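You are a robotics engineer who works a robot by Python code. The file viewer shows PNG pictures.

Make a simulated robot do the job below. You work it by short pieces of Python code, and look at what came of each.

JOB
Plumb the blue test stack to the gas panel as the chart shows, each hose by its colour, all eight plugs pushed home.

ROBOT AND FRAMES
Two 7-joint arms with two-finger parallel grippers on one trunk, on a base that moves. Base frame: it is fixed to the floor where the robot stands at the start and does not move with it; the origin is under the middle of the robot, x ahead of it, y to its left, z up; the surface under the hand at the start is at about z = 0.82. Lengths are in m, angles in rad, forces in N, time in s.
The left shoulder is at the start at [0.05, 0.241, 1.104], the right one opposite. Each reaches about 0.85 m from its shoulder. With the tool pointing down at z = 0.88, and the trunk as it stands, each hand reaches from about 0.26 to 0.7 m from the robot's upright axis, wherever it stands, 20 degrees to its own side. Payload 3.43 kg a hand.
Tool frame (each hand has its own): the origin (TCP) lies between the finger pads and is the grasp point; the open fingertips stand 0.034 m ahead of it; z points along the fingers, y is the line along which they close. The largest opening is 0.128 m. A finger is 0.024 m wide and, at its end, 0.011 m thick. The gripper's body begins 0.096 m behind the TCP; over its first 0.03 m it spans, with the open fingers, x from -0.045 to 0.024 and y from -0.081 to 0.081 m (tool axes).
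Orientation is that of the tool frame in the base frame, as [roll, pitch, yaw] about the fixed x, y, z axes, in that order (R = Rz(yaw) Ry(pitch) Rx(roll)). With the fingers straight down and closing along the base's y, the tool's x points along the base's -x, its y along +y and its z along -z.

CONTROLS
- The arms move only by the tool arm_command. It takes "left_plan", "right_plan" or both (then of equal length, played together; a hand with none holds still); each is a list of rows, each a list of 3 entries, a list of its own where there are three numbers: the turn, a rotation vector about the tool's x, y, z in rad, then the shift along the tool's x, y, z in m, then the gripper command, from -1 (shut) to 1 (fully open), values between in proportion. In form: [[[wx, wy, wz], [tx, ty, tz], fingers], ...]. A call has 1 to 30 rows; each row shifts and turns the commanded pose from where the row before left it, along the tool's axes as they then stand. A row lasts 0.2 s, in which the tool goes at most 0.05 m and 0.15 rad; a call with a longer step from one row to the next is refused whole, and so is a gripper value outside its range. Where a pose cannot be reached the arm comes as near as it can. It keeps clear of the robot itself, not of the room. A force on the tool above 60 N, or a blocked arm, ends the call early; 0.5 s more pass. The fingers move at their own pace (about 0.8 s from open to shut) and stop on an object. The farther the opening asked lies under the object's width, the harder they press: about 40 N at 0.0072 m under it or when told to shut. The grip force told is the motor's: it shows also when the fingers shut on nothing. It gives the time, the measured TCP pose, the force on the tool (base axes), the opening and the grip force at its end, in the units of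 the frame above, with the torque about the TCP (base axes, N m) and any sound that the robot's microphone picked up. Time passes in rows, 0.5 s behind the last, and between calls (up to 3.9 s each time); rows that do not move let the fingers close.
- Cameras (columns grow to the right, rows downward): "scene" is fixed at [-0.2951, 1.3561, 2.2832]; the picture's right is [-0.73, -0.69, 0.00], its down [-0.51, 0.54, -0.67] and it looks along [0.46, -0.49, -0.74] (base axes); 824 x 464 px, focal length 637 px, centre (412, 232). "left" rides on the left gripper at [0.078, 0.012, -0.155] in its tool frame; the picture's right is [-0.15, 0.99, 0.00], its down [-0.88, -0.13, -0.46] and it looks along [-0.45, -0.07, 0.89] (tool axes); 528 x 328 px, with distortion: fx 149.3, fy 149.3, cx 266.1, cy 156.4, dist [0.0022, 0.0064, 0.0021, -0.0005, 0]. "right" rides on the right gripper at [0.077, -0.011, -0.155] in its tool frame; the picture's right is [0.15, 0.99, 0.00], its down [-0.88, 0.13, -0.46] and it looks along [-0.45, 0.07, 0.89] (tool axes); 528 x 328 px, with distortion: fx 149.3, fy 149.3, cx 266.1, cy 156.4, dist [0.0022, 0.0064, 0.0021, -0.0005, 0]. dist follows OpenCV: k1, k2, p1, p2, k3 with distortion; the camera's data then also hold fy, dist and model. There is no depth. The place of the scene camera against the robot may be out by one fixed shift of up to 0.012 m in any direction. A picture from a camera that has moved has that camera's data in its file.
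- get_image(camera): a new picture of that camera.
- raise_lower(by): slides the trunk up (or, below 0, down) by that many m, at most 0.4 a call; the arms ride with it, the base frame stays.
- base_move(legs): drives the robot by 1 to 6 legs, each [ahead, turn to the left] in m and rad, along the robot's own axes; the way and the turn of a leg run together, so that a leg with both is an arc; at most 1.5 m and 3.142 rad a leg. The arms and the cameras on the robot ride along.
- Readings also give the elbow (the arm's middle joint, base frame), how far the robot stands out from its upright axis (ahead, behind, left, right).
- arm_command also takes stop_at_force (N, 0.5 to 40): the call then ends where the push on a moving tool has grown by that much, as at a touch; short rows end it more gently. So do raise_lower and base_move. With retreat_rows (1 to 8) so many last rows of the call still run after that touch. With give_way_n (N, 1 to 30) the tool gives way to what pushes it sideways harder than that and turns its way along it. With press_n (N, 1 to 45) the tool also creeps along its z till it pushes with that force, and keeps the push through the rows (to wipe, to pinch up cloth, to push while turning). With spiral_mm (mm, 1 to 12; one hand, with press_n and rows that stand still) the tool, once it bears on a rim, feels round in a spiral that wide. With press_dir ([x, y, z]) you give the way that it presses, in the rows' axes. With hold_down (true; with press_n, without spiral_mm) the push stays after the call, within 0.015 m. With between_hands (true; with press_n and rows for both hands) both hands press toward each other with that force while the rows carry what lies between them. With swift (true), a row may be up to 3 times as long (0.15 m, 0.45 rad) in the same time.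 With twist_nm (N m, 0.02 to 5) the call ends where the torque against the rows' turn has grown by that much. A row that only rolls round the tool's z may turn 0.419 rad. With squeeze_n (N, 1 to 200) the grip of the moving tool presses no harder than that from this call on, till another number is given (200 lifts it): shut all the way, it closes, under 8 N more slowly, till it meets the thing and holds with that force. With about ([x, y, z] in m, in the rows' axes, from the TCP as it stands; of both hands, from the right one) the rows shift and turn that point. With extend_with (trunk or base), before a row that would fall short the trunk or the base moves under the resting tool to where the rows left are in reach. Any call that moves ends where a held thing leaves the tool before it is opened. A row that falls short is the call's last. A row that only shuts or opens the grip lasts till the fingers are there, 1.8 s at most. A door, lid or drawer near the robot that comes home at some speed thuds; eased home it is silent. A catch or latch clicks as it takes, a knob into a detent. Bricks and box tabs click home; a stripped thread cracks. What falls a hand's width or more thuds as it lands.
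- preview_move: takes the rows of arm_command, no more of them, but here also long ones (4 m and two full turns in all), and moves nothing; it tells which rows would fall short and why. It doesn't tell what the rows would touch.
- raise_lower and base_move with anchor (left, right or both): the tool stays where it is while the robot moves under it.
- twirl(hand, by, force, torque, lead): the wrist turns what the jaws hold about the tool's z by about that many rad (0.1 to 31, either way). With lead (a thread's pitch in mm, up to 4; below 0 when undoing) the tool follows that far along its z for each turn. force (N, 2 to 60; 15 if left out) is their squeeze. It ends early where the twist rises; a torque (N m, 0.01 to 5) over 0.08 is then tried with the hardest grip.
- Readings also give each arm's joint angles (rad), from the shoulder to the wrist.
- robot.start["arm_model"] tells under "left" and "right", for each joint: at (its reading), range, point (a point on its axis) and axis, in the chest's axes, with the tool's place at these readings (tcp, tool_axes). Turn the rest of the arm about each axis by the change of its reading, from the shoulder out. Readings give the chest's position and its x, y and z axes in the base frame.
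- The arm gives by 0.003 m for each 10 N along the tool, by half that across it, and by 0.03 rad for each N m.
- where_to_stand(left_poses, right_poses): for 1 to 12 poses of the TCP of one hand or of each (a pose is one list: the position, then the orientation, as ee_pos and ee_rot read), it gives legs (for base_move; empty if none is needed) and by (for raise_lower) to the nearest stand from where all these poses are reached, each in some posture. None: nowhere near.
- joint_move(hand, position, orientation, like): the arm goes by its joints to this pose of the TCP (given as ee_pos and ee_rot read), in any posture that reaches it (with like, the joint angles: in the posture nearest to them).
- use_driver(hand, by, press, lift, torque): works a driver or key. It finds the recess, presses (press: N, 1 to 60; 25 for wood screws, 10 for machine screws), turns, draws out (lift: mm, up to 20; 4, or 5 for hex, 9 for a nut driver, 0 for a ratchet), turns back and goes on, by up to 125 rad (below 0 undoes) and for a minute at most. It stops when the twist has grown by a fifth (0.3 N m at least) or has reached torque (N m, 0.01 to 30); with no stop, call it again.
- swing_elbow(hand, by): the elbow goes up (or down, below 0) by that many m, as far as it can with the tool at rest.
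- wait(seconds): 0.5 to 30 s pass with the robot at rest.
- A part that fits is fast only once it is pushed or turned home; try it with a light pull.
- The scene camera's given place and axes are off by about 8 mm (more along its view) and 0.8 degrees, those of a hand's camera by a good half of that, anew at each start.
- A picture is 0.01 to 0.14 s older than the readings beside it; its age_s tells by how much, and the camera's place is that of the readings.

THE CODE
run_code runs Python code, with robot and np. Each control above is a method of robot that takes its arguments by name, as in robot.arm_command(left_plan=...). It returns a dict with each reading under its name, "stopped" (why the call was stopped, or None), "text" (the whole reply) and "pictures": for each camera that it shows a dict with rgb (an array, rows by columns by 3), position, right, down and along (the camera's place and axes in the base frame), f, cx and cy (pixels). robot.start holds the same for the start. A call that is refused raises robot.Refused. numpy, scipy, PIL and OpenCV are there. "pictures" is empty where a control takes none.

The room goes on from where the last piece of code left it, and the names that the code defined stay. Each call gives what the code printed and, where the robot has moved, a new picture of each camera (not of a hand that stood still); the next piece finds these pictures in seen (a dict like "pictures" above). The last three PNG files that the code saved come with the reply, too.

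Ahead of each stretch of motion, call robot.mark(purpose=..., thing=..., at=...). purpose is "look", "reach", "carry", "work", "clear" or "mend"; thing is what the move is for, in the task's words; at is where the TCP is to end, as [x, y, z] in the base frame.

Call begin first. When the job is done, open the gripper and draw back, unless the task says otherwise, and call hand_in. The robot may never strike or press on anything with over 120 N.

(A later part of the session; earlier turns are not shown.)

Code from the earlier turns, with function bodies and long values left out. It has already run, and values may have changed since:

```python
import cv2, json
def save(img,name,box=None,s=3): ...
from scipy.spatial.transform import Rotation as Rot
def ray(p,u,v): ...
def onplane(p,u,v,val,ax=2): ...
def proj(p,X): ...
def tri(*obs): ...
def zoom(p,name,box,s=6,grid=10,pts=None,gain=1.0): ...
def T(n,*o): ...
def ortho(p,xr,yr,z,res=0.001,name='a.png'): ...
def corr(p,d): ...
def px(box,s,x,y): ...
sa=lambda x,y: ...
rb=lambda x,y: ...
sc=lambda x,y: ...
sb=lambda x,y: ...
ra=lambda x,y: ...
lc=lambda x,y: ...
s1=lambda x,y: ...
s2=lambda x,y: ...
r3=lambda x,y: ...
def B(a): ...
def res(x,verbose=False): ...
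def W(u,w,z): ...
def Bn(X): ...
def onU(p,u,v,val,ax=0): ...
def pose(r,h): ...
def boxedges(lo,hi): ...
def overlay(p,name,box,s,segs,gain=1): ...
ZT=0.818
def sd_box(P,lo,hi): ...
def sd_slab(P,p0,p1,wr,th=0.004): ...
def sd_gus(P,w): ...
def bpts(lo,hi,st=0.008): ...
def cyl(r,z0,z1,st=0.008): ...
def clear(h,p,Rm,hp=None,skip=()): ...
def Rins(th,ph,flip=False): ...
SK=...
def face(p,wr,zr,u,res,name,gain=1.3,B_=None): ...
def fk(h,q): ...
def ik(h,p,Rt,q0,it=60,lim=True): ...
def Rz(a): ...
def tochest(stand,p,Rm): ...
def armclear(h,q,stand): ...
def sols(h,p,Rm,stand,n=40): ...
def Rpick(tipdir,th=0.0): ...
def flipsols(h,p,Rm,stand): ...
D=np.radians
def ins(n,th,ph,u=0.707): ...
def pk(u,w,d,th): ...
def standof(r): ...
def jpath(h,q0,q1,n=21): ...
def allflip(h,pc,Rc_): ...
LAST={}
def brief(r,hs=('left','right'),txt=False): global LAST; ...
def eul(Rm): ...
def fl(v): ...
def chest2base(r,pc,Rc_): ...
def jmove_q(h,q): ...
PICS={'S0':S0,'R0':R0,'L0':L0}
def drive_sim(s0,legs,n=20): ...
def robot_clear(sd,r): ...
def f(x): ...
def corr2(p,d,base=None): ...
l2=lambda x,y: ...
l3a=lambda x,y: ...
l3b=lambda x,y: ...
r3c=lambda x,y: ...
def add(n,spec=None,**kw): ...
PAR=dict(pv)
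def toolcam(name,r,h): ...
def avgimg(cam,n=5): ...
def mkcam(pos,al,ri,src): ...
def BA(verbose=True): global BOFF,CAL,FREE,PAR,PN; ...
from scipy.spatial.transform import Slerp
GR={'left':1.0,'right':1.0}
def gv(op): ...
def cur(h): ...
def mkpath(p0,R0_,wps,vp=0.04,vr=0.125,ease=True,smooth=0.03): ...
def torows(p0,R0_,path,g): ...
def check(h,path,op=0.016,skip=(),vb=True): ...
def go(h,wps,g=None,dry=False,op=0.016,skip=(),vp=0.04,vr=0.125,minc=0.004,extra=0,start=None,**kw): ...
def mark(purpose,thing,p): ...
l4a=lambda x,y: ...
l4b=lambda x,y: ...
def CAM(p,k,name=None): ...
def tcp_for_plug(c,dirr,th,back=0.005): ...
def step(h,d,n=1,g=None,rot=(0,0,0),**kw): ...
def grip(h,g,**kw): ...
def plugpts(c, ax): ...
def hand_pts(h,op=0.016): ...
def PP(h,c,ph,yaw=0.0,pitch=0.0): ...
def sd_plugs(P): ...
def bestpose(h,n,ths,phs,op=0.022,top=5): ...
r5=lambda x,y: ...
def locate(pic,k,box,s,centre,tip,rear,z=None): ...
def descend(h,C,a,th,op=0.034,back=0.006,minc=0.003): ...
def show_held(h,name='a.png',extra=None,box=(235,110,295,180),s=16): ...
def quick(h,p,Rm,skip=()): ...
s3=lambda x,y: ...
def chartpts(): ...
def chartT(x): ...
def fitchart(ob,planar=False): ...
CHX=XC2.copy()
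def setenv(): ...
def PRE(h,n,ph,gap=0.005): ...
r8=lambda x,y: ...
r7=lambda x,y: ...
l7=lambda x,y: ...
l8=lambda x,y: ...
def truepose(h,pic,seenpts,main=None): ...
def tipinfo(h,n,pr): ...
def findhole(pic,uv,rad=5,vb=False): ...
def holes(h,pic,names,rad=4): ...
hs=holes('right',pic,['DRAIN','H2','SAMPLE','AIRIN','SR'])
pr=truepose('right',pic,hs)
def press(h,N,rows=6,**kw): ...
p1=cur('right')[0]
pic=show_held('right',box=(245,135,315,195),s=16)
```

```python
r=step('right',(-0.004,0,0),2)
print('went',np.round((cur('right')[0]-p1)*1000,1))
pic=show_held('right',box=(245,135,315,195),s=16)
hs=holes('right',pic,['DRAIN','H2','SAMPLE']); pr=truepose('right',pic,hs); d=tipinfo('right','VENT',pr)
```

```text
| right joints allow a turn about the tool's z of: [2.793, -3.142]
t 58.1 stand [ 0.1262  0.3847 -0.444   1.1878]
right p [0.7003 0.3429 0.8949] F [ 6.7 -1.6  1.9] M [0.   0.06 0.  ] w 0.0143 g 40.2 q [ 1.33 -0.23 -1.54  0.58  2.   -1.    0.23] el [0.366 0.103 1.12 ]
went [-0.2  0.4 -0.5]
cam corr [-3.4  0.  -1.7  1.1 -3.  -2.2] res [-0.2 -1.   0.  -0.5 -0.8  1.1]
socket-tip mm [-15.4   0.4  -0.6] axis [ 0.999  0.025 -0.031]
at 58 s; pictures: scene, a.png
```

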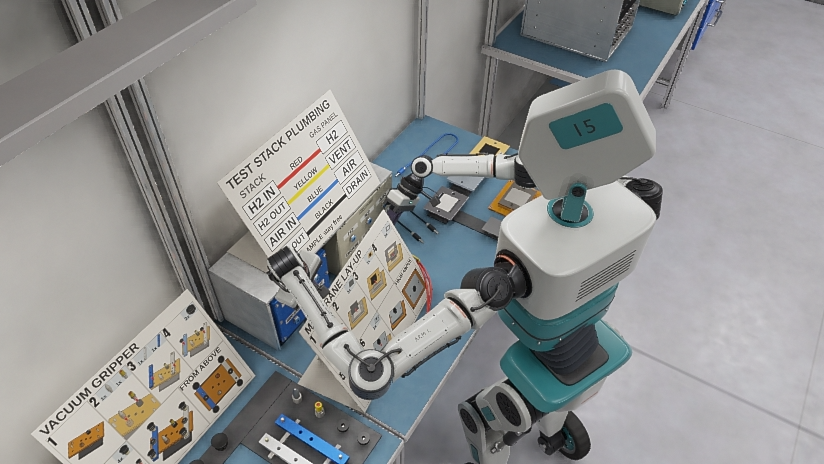

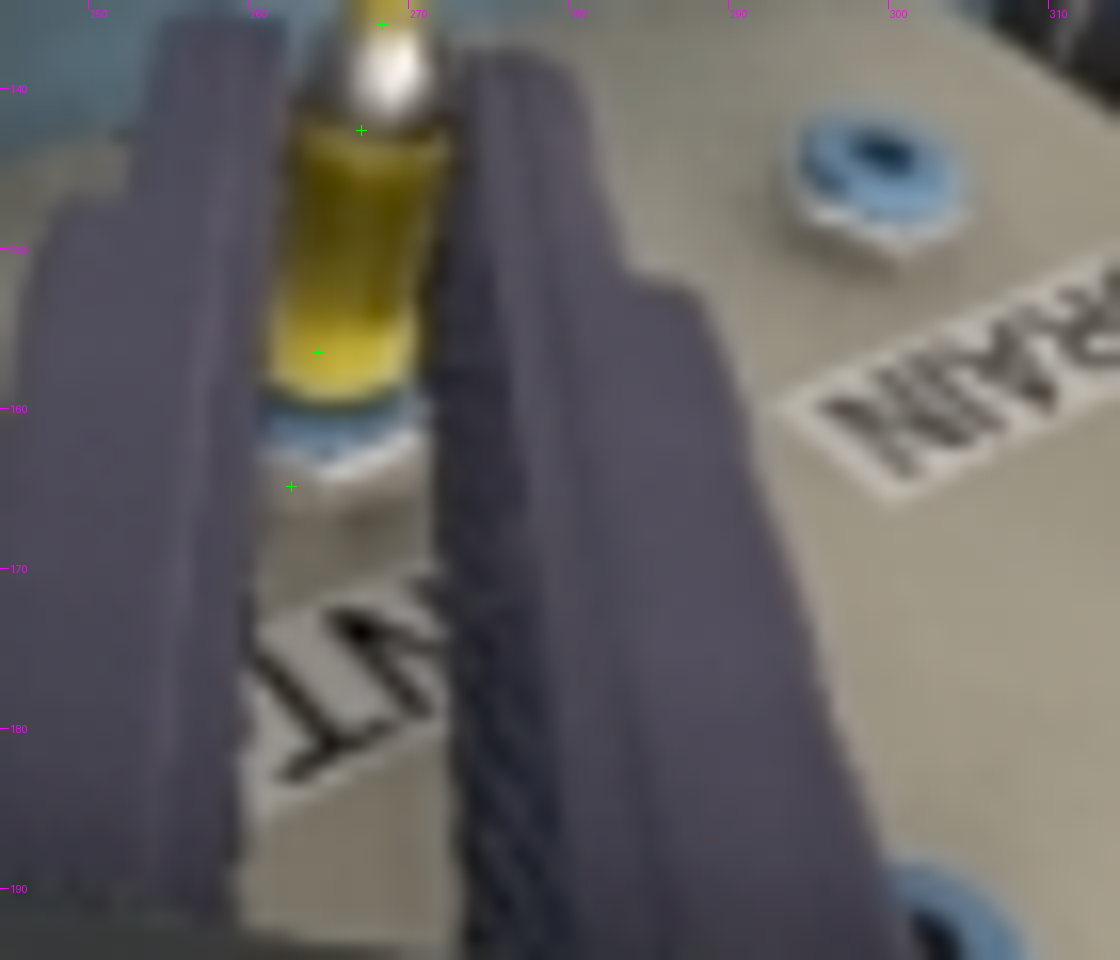

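```python
PLUGGED={'VENT'}
def chartframe(x):
    Rm=Rot.from_rotvec(x[3:6]).as_matrix(); up=np.array([PAR['ctu']-PAR['cu'],0,PAR['ctz']-ZT]); up/=np.linalg.norm(up)
    return Rm@up,Rm@np.array([0,1.,0])
def chartgrip(x,s=0.22,beta=15,depth=0.03,out=0.0):
    up,wd=chartframe(x); n=np.cross(wd,up)   # n points to the back of the board
    e=chartT(x)(np.array([PAR['cu'],PAR['cwr'],ZT]))+up*s+n*0.002
    b=D(beta); z=wd*np.cos(b)-up*np.sin(b); xx=-up*np.cos(b)-wd*np.sin(b)
    Rm=np.stack([xx,np.cross(z,xx),z],1); return e+wd*depth-z*(0.034+out),Rm
S3=avgimg('scene',4); zoom(S3,'a.png',(270,190,480,430),6,pts=proj(CAM(S3,'S'),np.array([W(*chartT(CHX)(v)) for v in chartpts().values()])))
XF=np.array([-0.045,-0.005,0,0,0,0]); sd=standof(LAST)
for hd in (-5,0):
  sd2=(sd[0],sd[1],D(hd),sd[3]); print('heading',hd)
  for beta in (10,25):
    for nm,(p,Rm) in dict(grip=chartgrip(CHX,beta=beta),end=chartgrip(XF,beta=beta)).items():
        q,e=ik('right',*tochest(sd2,p,Rm),LAST['right_joint angles'],200); print(' ',beta,nm,np.round(p,3),np.round(q,2),round(e,4),armclear('right',q,sd2)[0],clear('right',p,Rm,hand_pts('right',0.03),skip=[('fing','chart')])[0])
  q,e=ik('left',*tochest(sd2,*cur('left')),LAST['left_joint angles'],200); print('  left',np.round(q,2),e,armclear('left',q,sd2))
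```

```text
heading -5
  10 grip [0.613 0.401 1.014] [ 1.    0.38 -1.04  1.22  2.36 -1.19 -0.9 ] 0.0 (0.05058773180433272, 'house') (0.025605000762763952, 'body', 'house')
  10 end [0.549 0.316 1.014] [ 0.85  0.78 -1.    1.67  2.45 -1.04 -0.89] 0.0 (0.13346811857042273, 'fixture') (0.07913941039292932, 'cam', 'fixture')
  25 grip [0.617 0.404 1.022] [ 1.21  0.3  -1.15  1.09  2.28 -1.35 -0.82] 0.0001 (0.04578759567641316, 'house') (0.01653459138120075, 'body', 'house')
  25 end [0.553 0.319 1.022] [ 1.1   0.72 -1.14  1.59  2.34 -1.19 -0.73] 0.0 (0.1490058038460817, 'house') (0.08842435706285516, 'body', 'house')
  left [ 2.11  1.   -2.25  1.4   2.22 -1.2   0.35] 6.217130697633969e-06 ((0.05451719721457894, 'gusL'), array([0.3787, 0.8589, 1.2697]))
heading 0
  10 grip [0.613 0.401 1.014] [ 0.96  0.52 -1.01  1.35  2.38 -1.13 -0.89] 0.0001 (0.05064006172880767, 'house') (0.025605000762763952, 'body', 'house')
  10 end [0.549 0.316 1.014] [ 0.79  0.92 -0.97  1.76  2.5  -0.98 -0.93] 0.0001 (0.14181787620855513, 'fixture') (0.07913941039292932, 'cam', 'fixture')
  25 grip [0.617 0.404 1.022] [ 1.18  0.46 -1.14  1.23  2.3  -1.29 -0.78] 0.0 (0.045726775414807616, 'house') (0.01653459138120075, 'body', 'house')
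  25 end [0.553 0.319 1.022] [ 1.07  0.87 -1.13  1.69  2.38 -1.13 -0.73] 0.0001 (0.14906739474436964, 'house') (0.08842435706285516, 'body', 'house')
  left [ 2.04  0.85 -2.21  1.3   2.29 -1.2   0.3 ] 5.221807468968901e-05 ((0.05470477467702731, 'gusL'), array([0.3761, 0.8472, 1.2748]))
at 58 s; pictures: a.png
```

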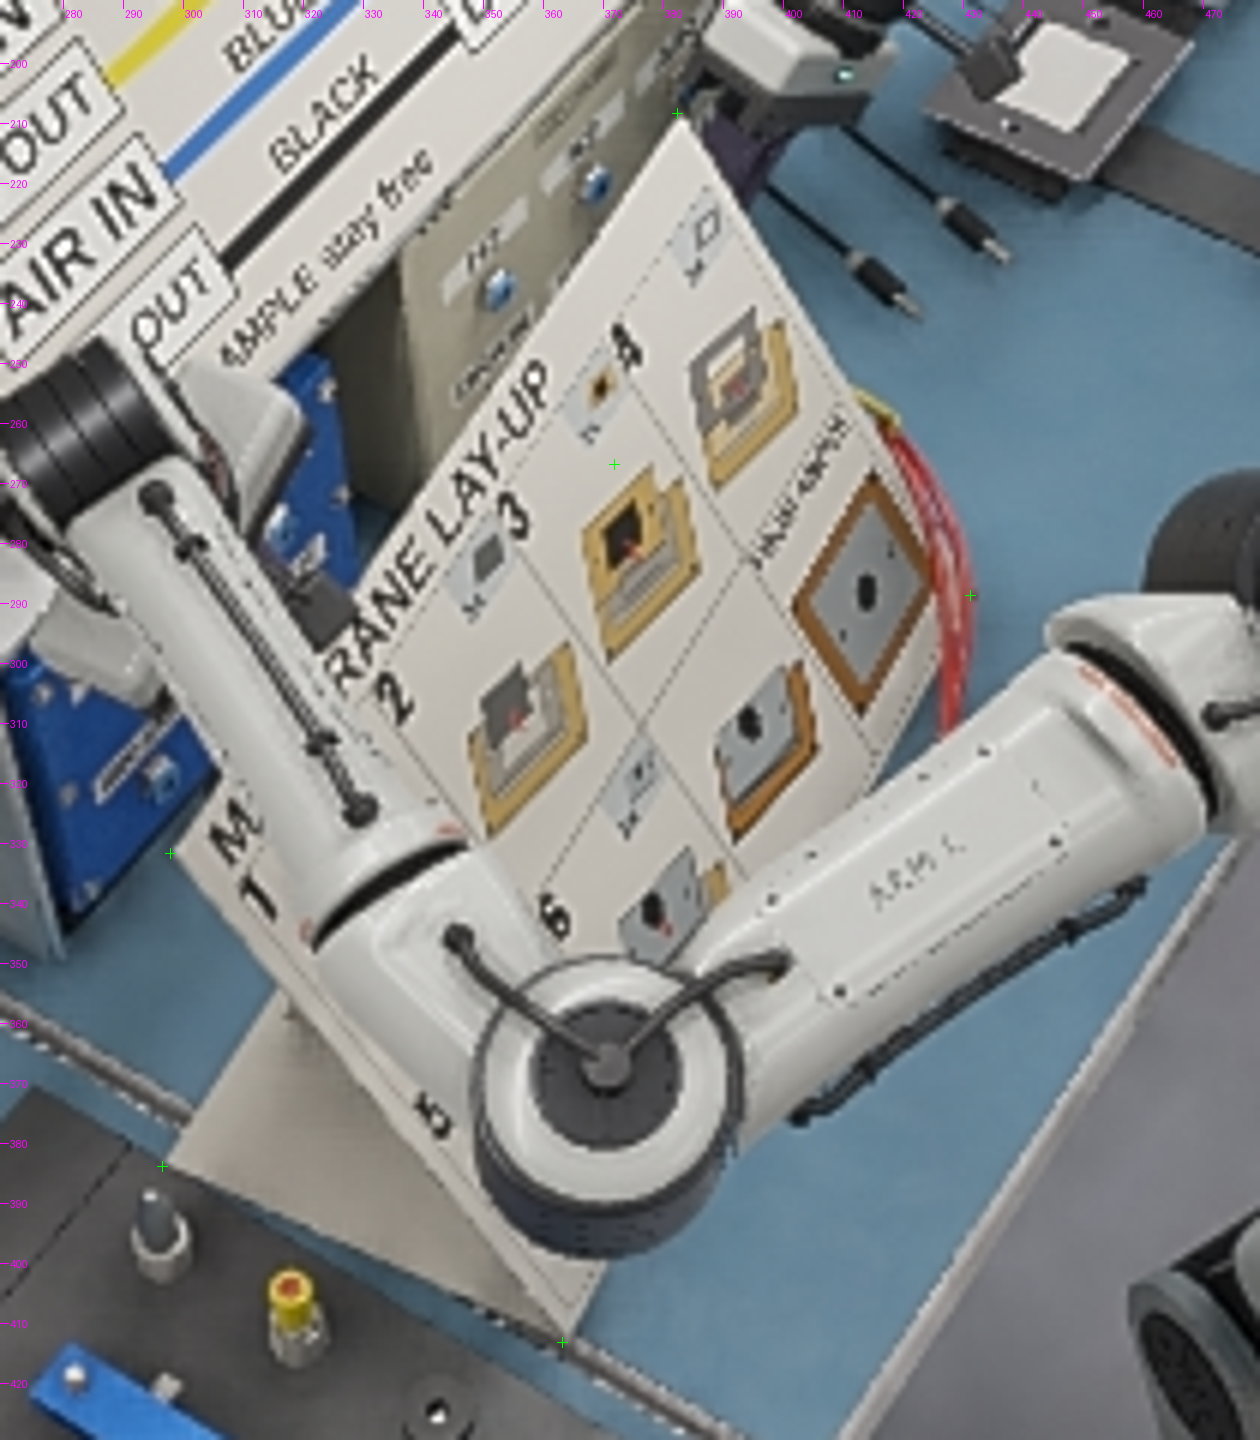

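```python
def release(h,op=0.03,fw=0.002):
    return step(h,(fw,0,0),3,g=gv(op))
HD2=D(-4)
def preturn(p,Rm,hd):
    sd=standof(LAST); M=Rz(sd[2]-hd); c=np.array([sd[0],sd[1],0]); return M@(p-c)+c,M@Rm
pg,Rg=chartgrip(CHX,s=0.21,beta=15,out=0.075); ps,Rs=preturn(pg,Rg,HD2); print(ps)
mark('clear','yellow hose plug in VENT',ps)
r=release('right',0.03)
p,Rm=cur('right')
r=go('right',[(p-Rm[:,2]*0.04-[0.008,0,0],Rm),(np.array([0.61,0.24,0.975]),Slerp([0,1],Rot.from_matrix([Rm,Rs]))(0.45).as_matrix()),(ps,Rs)],op=0.03,skip=[('fing','plugs'),('fing','socks')],vp=0.035)
pic=avgimg('right',4); zoom(pic,'a.png',(130,0,430,200),5,gain=1.2)
```

```text
[0.5722 0.1511 1.0249]
| right joints allow a turn about the tool's z of: [2.793, -3.142]
t 60.7 stand [ 0.124   0.3847 -0.444   1.1883]
right p [0.6986 0.3418 0.8938] F [-0.7 -0.1  0.4] M [-0.05  0.01 -0.01] w 0.0303 g 0.1 q [ 1.33 -0.24 -1.53  0.56  2.   -1.02  0.22] el [0.365 0.107 1.116]
n 11 hand (0.0202, 'body', 'house', 0) arm (0.068, 'house', 0) ikerr 0.0002 q [ 1.09  0.48 -1.03  1.13  2.38 -1.39 -0.92] el [ 0.24 -0.08  1.07]
| right joints allow a turn about the tool's z of: [4.189, -2.269]
t 63.3 stand [ 0.1251  0.3851 -0.444   1.1892]
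right p [0.5709 0.1519 1.0235] F [ 0.  -0.4 -0.5] M [-0.01 -0.01  0.02] w 0.0303 g 0.1 q [ 1.06  0.48 -1.    1.15  2.36 -1.39 -0.92] el [ 0.24  -0.081  1.063]
err [-1.3  0.8 -1.4] mm [ 0.04 -0.6   0.06] deg
at 63 s; pictures: scene, right, a.png
```

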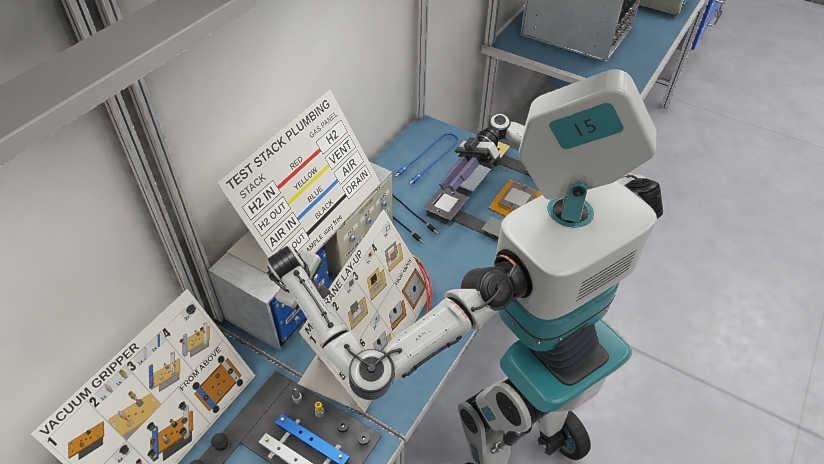

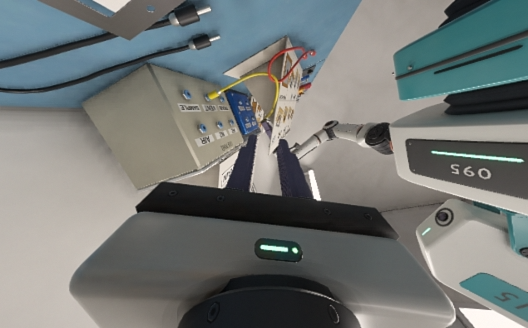

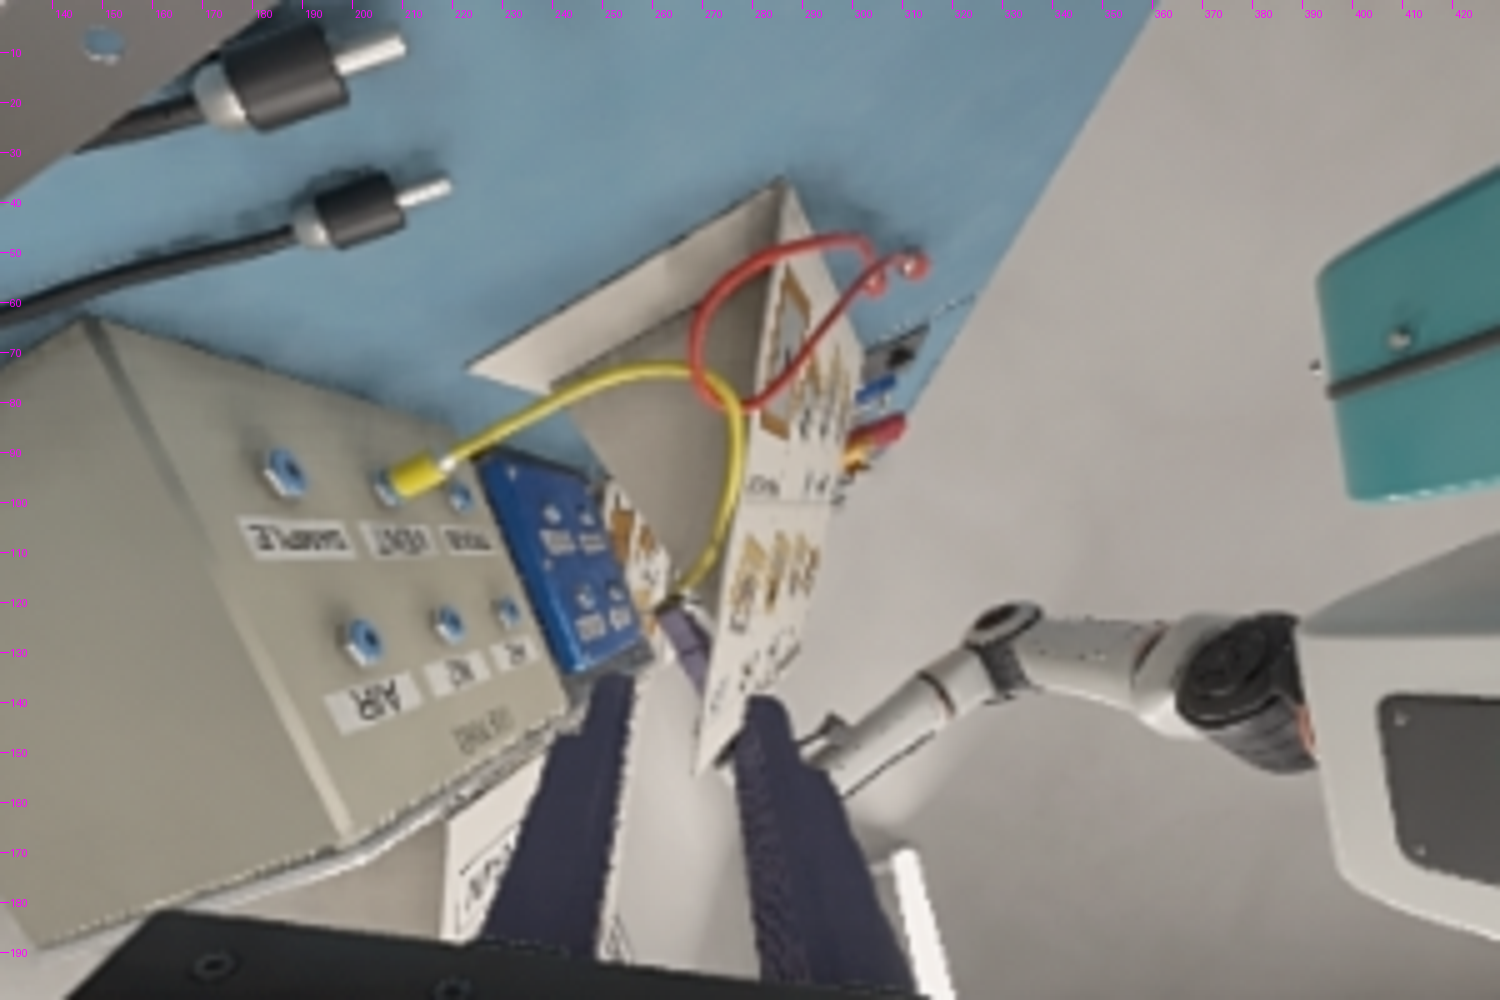

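```python
PICS['R11']=pic; c=CAM(pic,'R')
print('red plugs',[onU(c,*px((130,0),5,*q),ZT+.008,2) for q in ((875,282),(915,267))])
mark('mend','membrane chart',chartgrip(CHX,s=0.21)[0])
sd=standof(LAST)
r=robot.base_move(legs=[[0.0,float(HD2-sd[2])]],anchor='left'); brief(r)
pic=avgimg('right',4); PICS['R12']=pic; c=CAM(pic,'R'); up,wd=chartframe(CHX); e0=chartT(CHX)(np.array([PAR['cu'],PAR['cwr'],ZT]))
zoom(pic,'a.png',(170,0,370,230),6,gain=1.2,pts=proj(c,np.array([W(*(e0+up*s)) for s in np.linspace(0,0.3,11)])))
```

```text
red plugs [array([0.4551, 0.5903, 0.8269]), array([0.4273, 0.5997, 0.8269])]
t 67.5 stand [ 0.1251  0.3844 -0.071   1.1879]
left p [0.6853 0.6842 1.0114] F [ 0.2  0.6 -0.5] M [ 0.02 -0.04  0.03] w 0.0144 g 40.0 q [ 2.02  1.   -2.12  1.38  2.16 -1.24  0.37] el [0.378 0.859 1.257]
right p [0.624  0.3325 1.023 ] F [ 0.1  0.6 -0.3] M [0.02 0.04 0.01] w 0.0303 g 0.0 q [ 1.07  0.48 -1.01  1.15  2.37 -1.38 -0.92] el [ 0.401 -0.005  1.061]
at 68 s; pictures: scene, right, a.png
```

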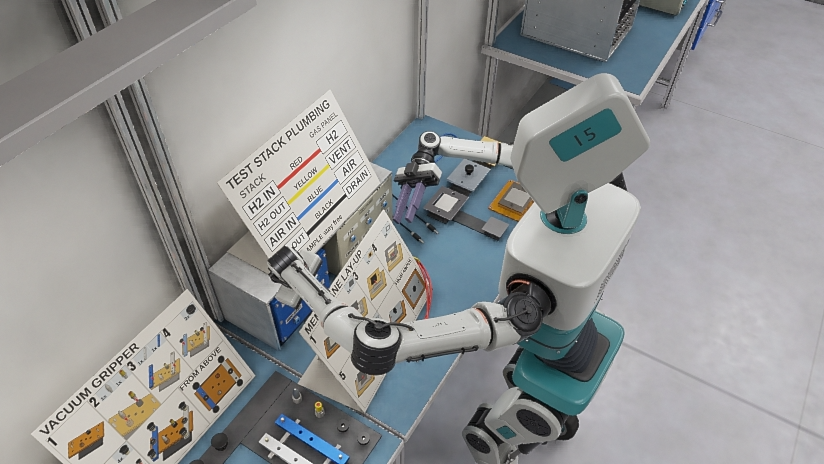

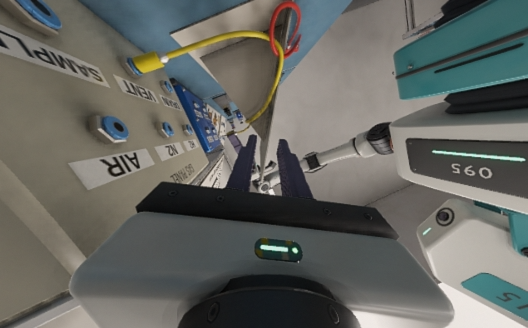

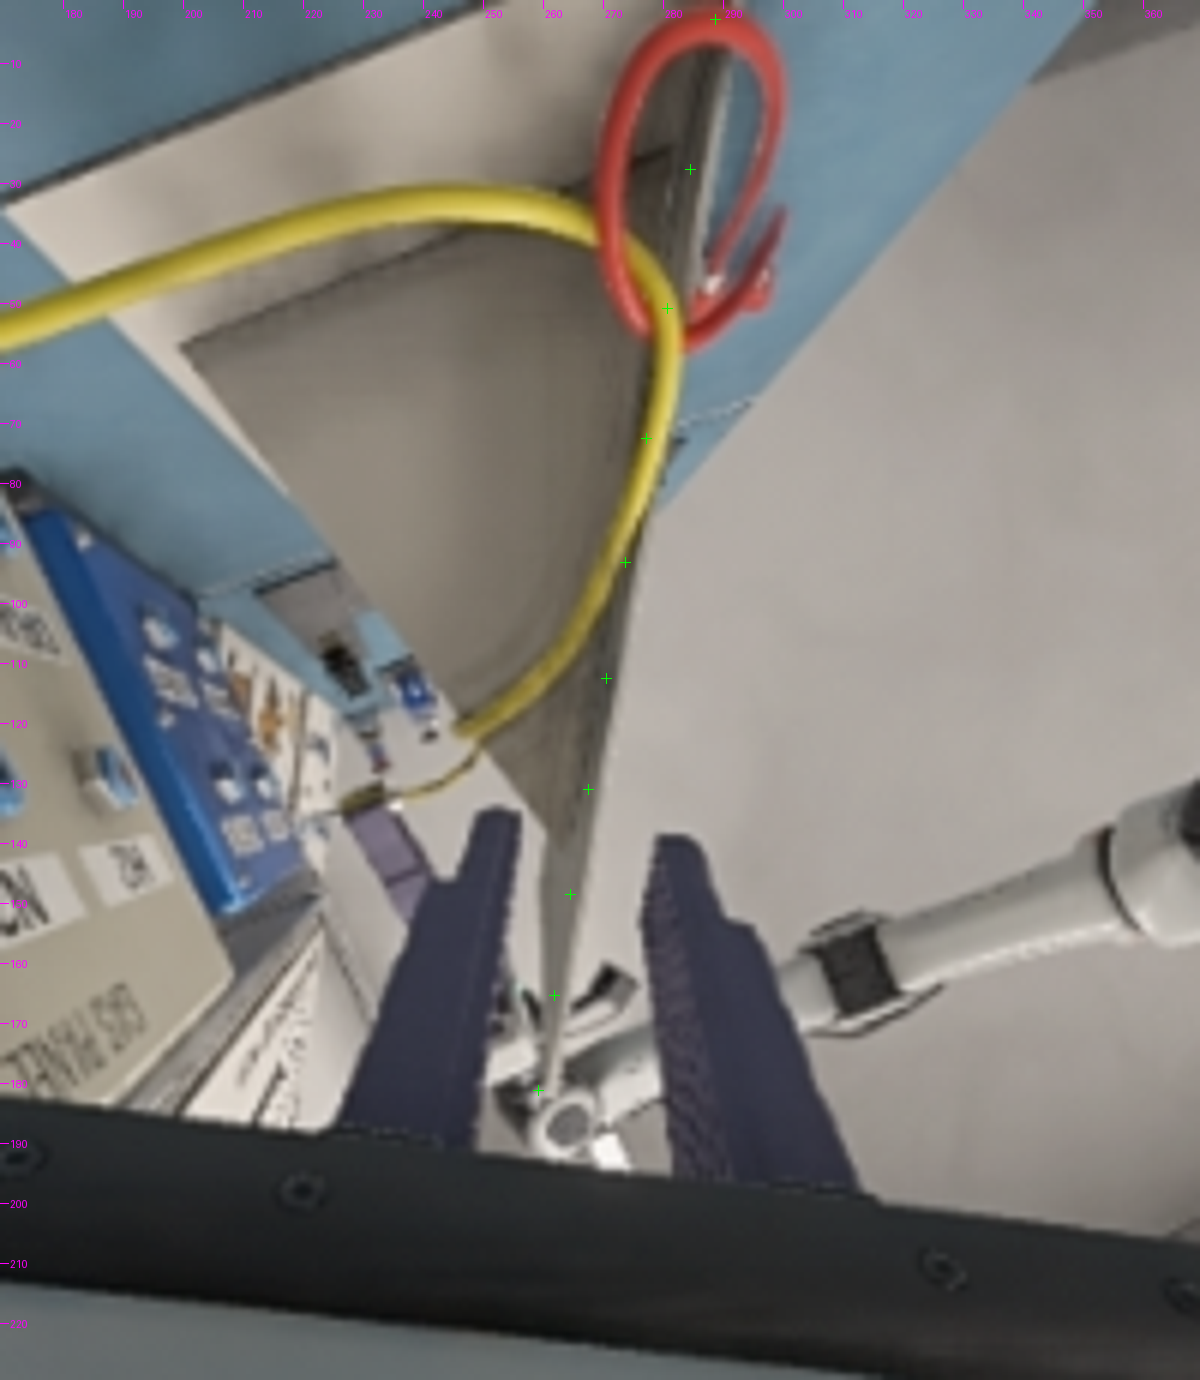

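```python
CH_NOW=CHX.copy()
for X_ in ([-0.012,0.02,0,0,0,D(7)],[-0.015,0.005,0,0,0,D(7)],[-0.015,0.015,0,0,0,D(10)]):
    CHX=np.array(X_); setenv(); print(X_,{k:np.round(chartT(CHX)(v),3) for k,v in chartpts().items() if k in('BR','BL','TL')})
    for ph in (55,62,68):
        print('  ',ph,[[(round(c[0],3),)+c[1:] for c in clear('left',*PP('left',SK['SR']-[.015+b,0,0],ph),skip=[('fing','socks'),('fing','house'),('body','house')])[:2]] for b in (0,0.024)])
    wps=[PP('left',(0.692,0.705,0.945),38,0,8),PP('left',(0.69,0.685,0.905),54,0,5),PP('left',(0.692,0.63,0.877),63,0,0),PRE('left','SR',63,0.008)]
    go('left',wps,dry=True)
CHX=CH_NOW.copy(); setenv()
```

```text
[-0.012, 0.02, 0, 0, 0, np.float64(0.12217304763960307)] {'TL': array([0.592, 0.773, 1.082]), 'BR': array([0.494, 0.335, 0.819]), 'BL': array([0.443, 0.754, 0.819])}
   55 [[(0.003, 'body', 'socks'), (0.026, 'wrist', 'house')], [(0.01, 'cam', 'chart'), (0.027, 'body', 'socks')]]
   62 [[(0.005, 'body', 'socks'), (0.023, 'wrist', 'house')], [(0.021, 'cam', 'chart'), (0.027, 'body', 'socks')]]
   68 [[(0.012, 'body', 'socks'), (0.022, 'wrist', 'house')], [(0.028, 'body', 'foot'), (0.029, 'body', 'socks')]]
n 8 hand (0.0193, 'body', 'house', 2) arm (0.034, 'chart', 7) ikerr 0.0001 q [ 1.19  1.06 -1.66  1.17  2.86 -0.99 -0.39] el [0.37 0.87 1.12]
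NOT RUN: every row is in reach
[-0.015, 0.005, 0, 0, 0, np.float64(0.12217304763960307)] {'TL': array([0.589, 0.758, 1.082]), 'BR': array([0.491, 0.32 , 0.819]), 'BL': array([0.44 , 0.739, 0.819])}
   55 [[(0.003, 'body', 'socks'), (0.026, 'wrist', 'house')], [(0.015, 'cam', 'chart'), (0.027, 'body', 'socks')]]
   62 [[(0.005, 'body', 'socks'), (0.023, 'wrist', 'house')], [(0.027, 'body', 'socks'), (0.028, 'cam', 'chart')]]
   68 [[(0.012, 'body', 'socks'), (0.022, 'wrist', 'house')], [(0.029, 'body', 'socks'), (0.03, 'body', 'foot')]]
n 8 hand (0.0193, 'body', 'house', 2) arm (0.049, 'chart', 7) ikerr 0.0001 q [ 1.19  1.06 -1.66  1.17  2.86 -0.99 -0.39] el [0.37 0.87 1.12]
NOT RUN: every row is in reach
[-0.015, 0.015, 0, 0, 0, np.float64(0.17453292519943295)] {'TL': array([0.578, 0.769, 1.082]), 'BR': array([0.503, 0.326, 0.819]), 'BL': array([0.43 , 0.743, 0.819])}
   55 [[(0.003, 'body', 'socks'), (0.026, 'wrist', 'house')], [(0.023, 'cam', 'chart'), (0.027, 'body', 'socks')]]
   62 [[(0.005, 'body', 'socks'), (0.023, 'wrist', 'house')], [(0.027, 'body', 'socks'), (0.03, 'fing', 'table')]]
   68 [[(0.012, 'body', 'socks'), (0.022, 'wrist', 'house')], [(0.029, 'body', 'socks'), (0.03, 'fing', 'table')]]
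n 8 hand (0.0193, 'body', 'house', 2) arm (0.041, 'chart', 7) ikerr 0.0001 q [ 1.19  1.06 -1.66  1.17  2.86 -0.99 -0.39] el [0.37 0.87 1.12]
NOT RUN: every row is in reach
at 68 s; pictures: scene
```

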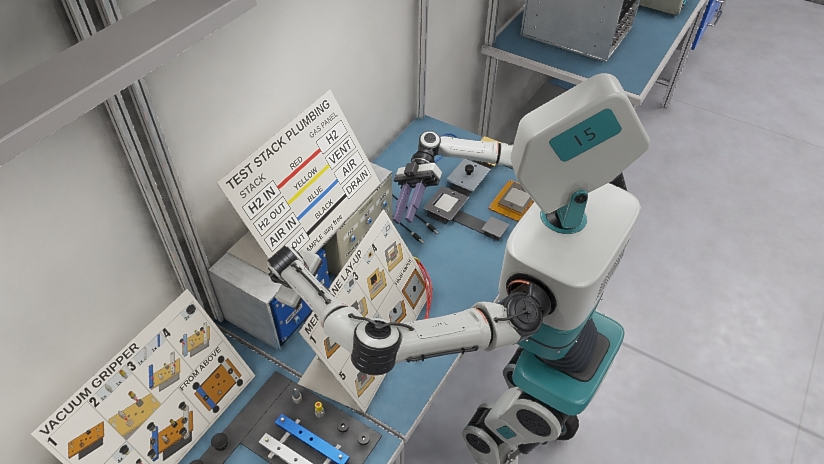

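```python
pg,Rg=chartgrip(CHX,s=0.21,beta=15); pg=pg+Rg[:,1]*0.0015
mark('mend','membrane chart',pg)
r=go('right',[(pg,Rg)],op=0.03,skip=[('fing','chart')],vp=0.025)
r=grip('right',-1)
pic=avgimg('right',3); zoom(pic,'a.png',(170,0,370,230),5,gain=1.2)
```

```text
n 4 hand (0.0126, 'body', 'house', 0) arm (0.046, 'house', 3) ikerr 0.0002 q [ 1.04  0.39 -1.06  1.23  2.31 -1.23 -0.86] el [0.41 0.02 1.05]
| right joints allow a turn about the tool's z of: [4.014, -2.269]
t 69.2 stand [ 0.125   0.3844 -0.071   1.1879]
right p [0.6094 0.4014 1.0088] F [ 0.4 -0.4  0.9] M [0.01 0.01 0.04] w 0.0303 g 0.0 q [ 1.03  0.38 -1.03  1.22  2.29 -1.24 -0.86] el [0.404 0.023 1.041]
err [1.1 0.2 0. ] mm [-0.06  0.08  0.19] deg
| right joints allow a turn about the tool's z of: [4.014, -2.269]
t 69.9 stand [ 0.1248  0.3843 -0.071   1.188 ]
right p [0.608  0.4012 1.0106] F [-1.  -1.3  2.6] M [0.01 0.1  0.01] w 0.0023 g 39.4 q [ 1.03  0.38 -1.03  1.22  2.29 -1.25 -0.86] el [0.404 0.019 1.05 ]
at 70 s; pictures: scene, right, a.png
```

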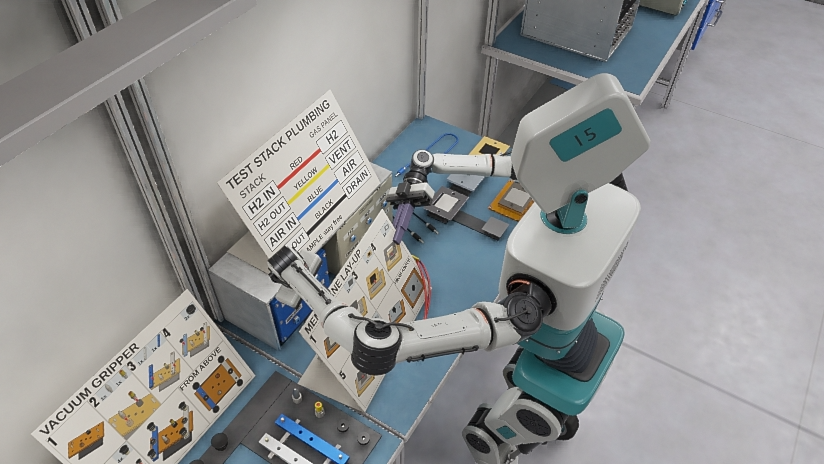

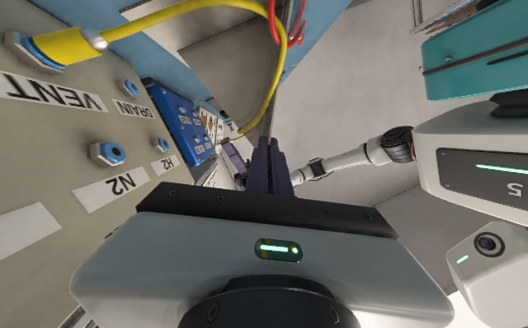

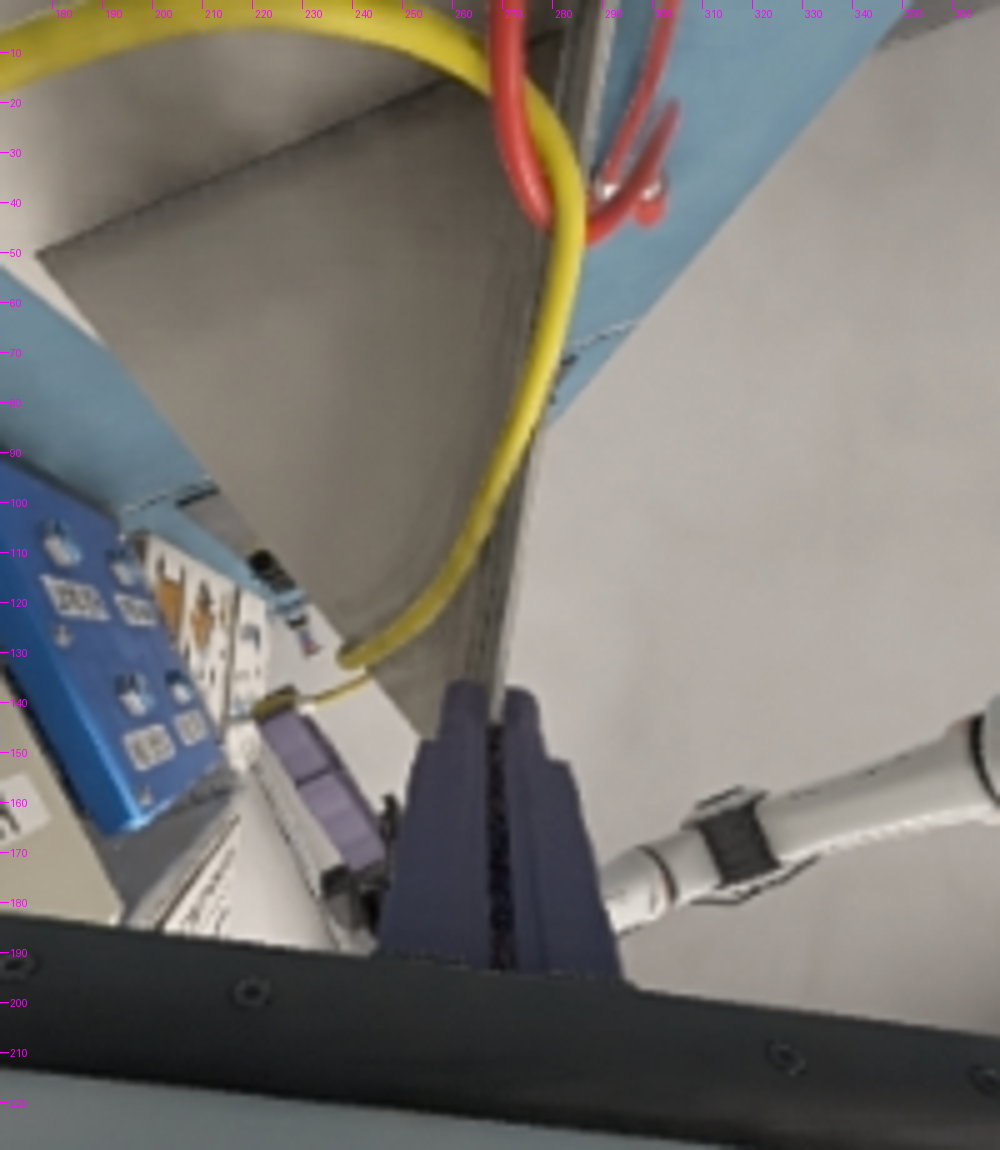

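```python
XT=np.array([-0.015,0.01,0,0,0,D(7)])
pa,Ra=chartgrip(CHX,s=0.21,beta=15); pb,Rb=chartgrip(XT,s=0.21,beta=15)
mark('mend','membrane chart',pb)
r=step('right',pb-pa+[0,0,0.0015],9,rot=(0,0,XT[5]-CHX[5]))
brief(r,('left',)); CHX=XT.copy(); setenv()
S3=avgimg('scene',4); zoom(S3,'a.png',(270,170,500,430),5,pts=proj(CAM(S3,'S'),np.array([W(*chartT(CHX)(v)) for v in chartpts().values()])))
pic=avgimg('right',3); zoom(pic,'b.png',(120,0,370,200),5,gain=1.2)
```

```text
| right joints allow a turn about the tool's z of: [4.189, -2.269]
t 72.5 stand [ 0.1251  0.3846 -0.071   1.1877]
right p [0.6004 0.3355 1.0105] F [ 0.3  2.9 -1.4] M [-0.32 -0.05 -0.09] w 0.0023 g 39.7 q [ 1.    0.52 -0.99  1.26  2.35 -1.35 -0.89] el [ 0.386 -0.018  1.052]
| right joints allow a turn about the tool's z of: [4.189, -2.269]
t 72.5 stand [ 0.1251  0.3846 -0.071   1.1877]
left p [0.6852 0.6845 1.0113] F [ 0.2 -1.3 -0.4] M [0.   0.   0.07] w 0.0144 g 40.0 q [ 2.02  1.   -2.12  1.38  2.16 -1.24  0.37] el [0.376 0.859 1.259]
at 73 s; pictures: scene, right, a.png, b.png
```

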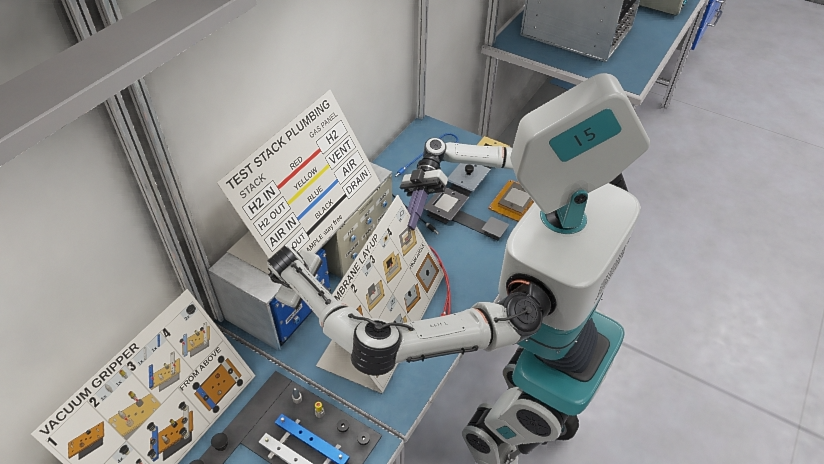

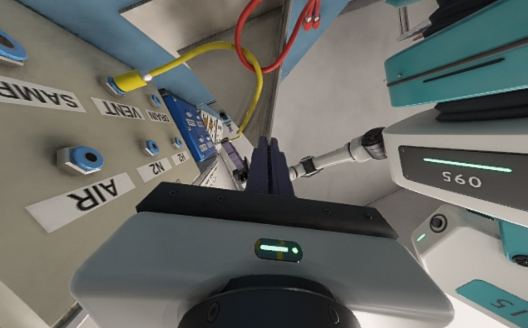

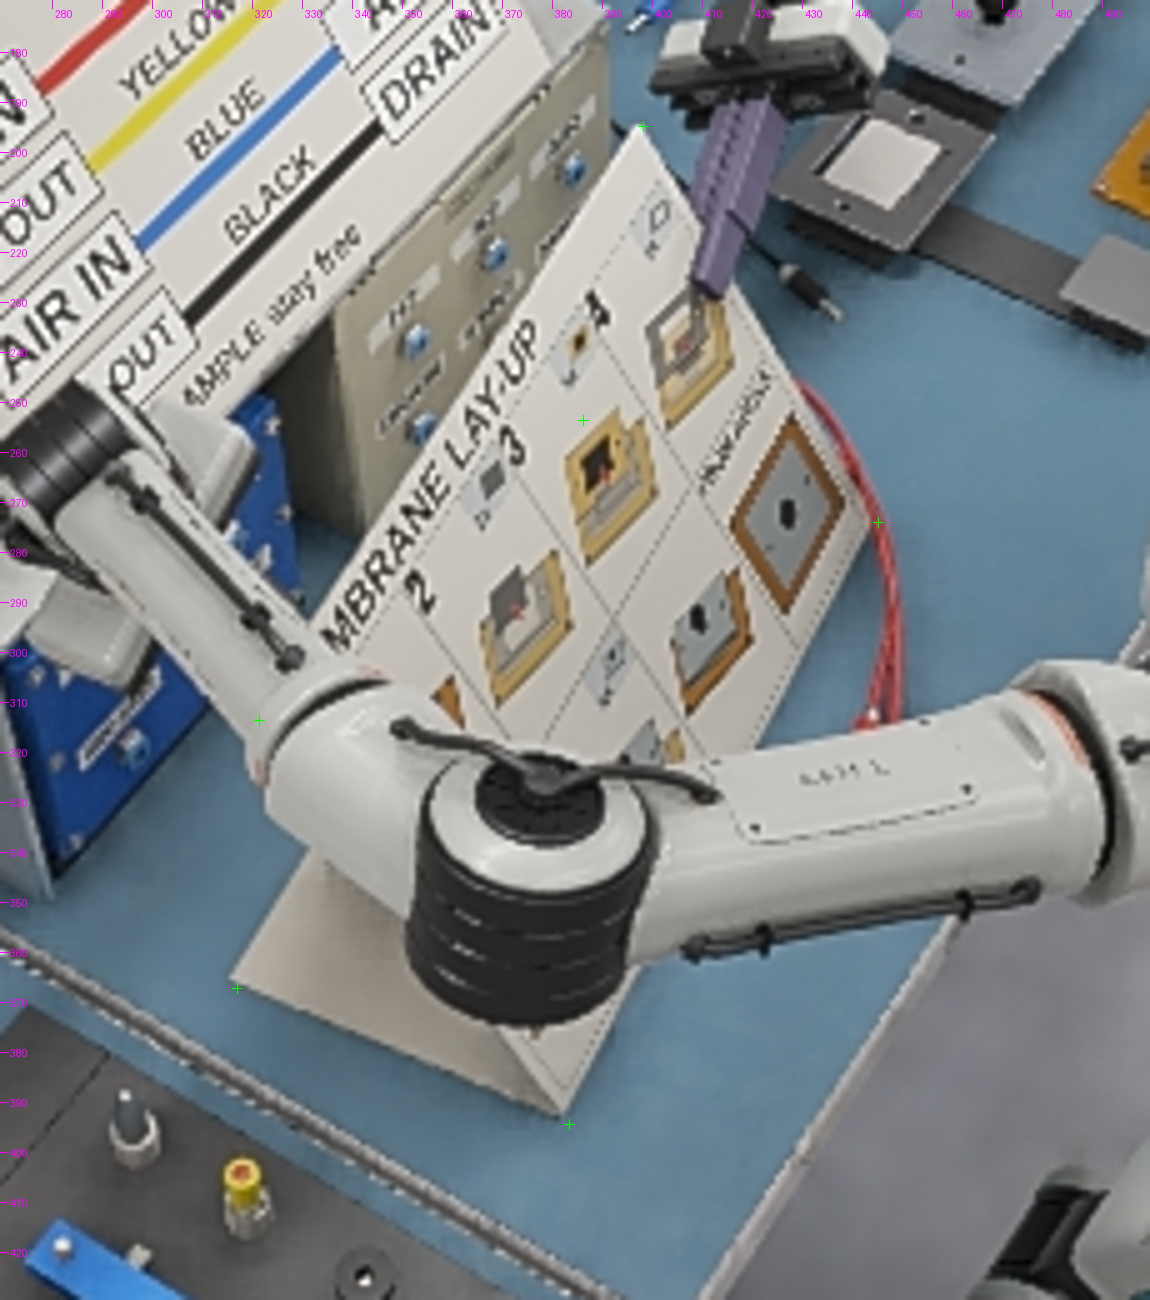

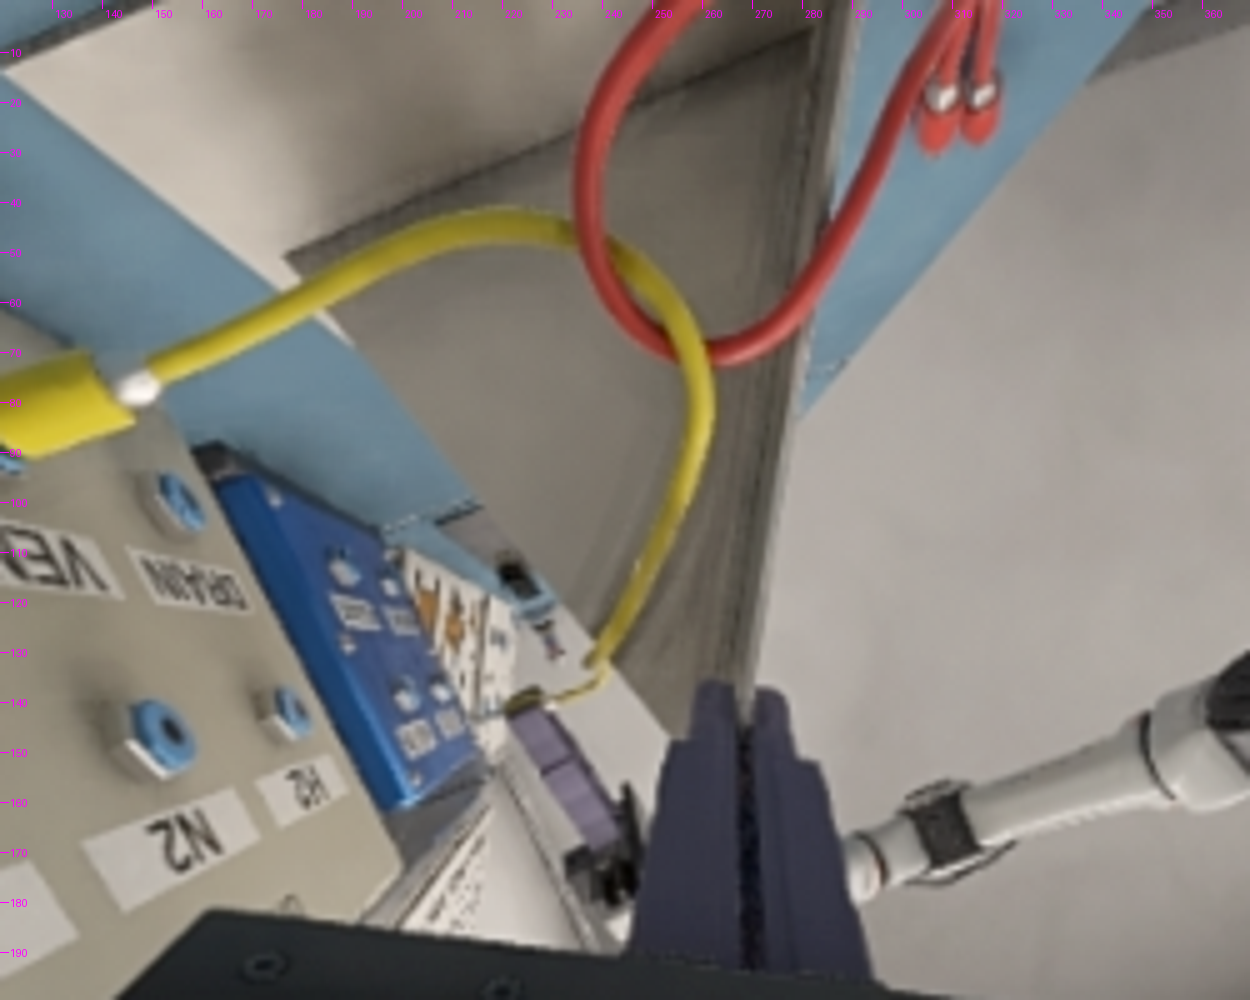

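```python
CHX=np.array([-0.011,0.011,0,0,0,D(6.7)]); setenv()
mark('carry','yellow hose plug to H2 OUT',PP('left',SK['SR']-[.013,0,0],66)[0])
wps=[PP('left',(0.692,0.70,0.945),38,0,8),PP('left',(0.69,0.68,0.903),56,0,5),PP('left',(0.69,0.63,0.877),65,0,0),PRE('left','SR',66,0.009)]
r=go('left',wps,vp=0.02,vr=0.09)
brief(r,('right',))
PICS['L9']=show_held('left',box=(235,120,305,190),s=16,extra=[SK['SR']])
```

```text
n 12 hand (0.0184, 'body', 'house', 3) arm (0.048, 'chart', 11) ikerr 0.0001 q [ 1.09  1.04 -1.55  1.13  2.86 -1.04 -0.41] el [0.36 0.87 1.11]
| left joints allow a turn about the tool's z of: [2.793, -3.316]
t 75.4 stand [ 0.1244  0.3841 -0.071   1.1858]
left p [0.6855 0.6325 0.8823] F [ 0.8  0.  -0.1] M [0.   0.01 0.02] w 0.0144 g 39.5 q [ 1.    1.04 -1.39  1.13  2.75 -1.06 -0.35] el [0.361 0.867 1.097]
err [-0.2  1.3  0.5] mm [-0.13  0.01 -0.43] deg
| left joints allow a turn about the tool's z of: [2.793, -3.316]
t 75.4 stand [ 0.1244  0.3841 -0.071   1.1858]
right p [0.6003 0.335  1.0103] F [ 1.2  1.1 -0.5] M [ 0.06  0.02 -0.23] w 0.0023 g 40.2 q [ 1.01  0.53 -1.    1.26  2.35 -1.34 -0.89] el [ 0.389 -0.019  1.05 ]
at 75 s; pictures: scene, left, a.png
```

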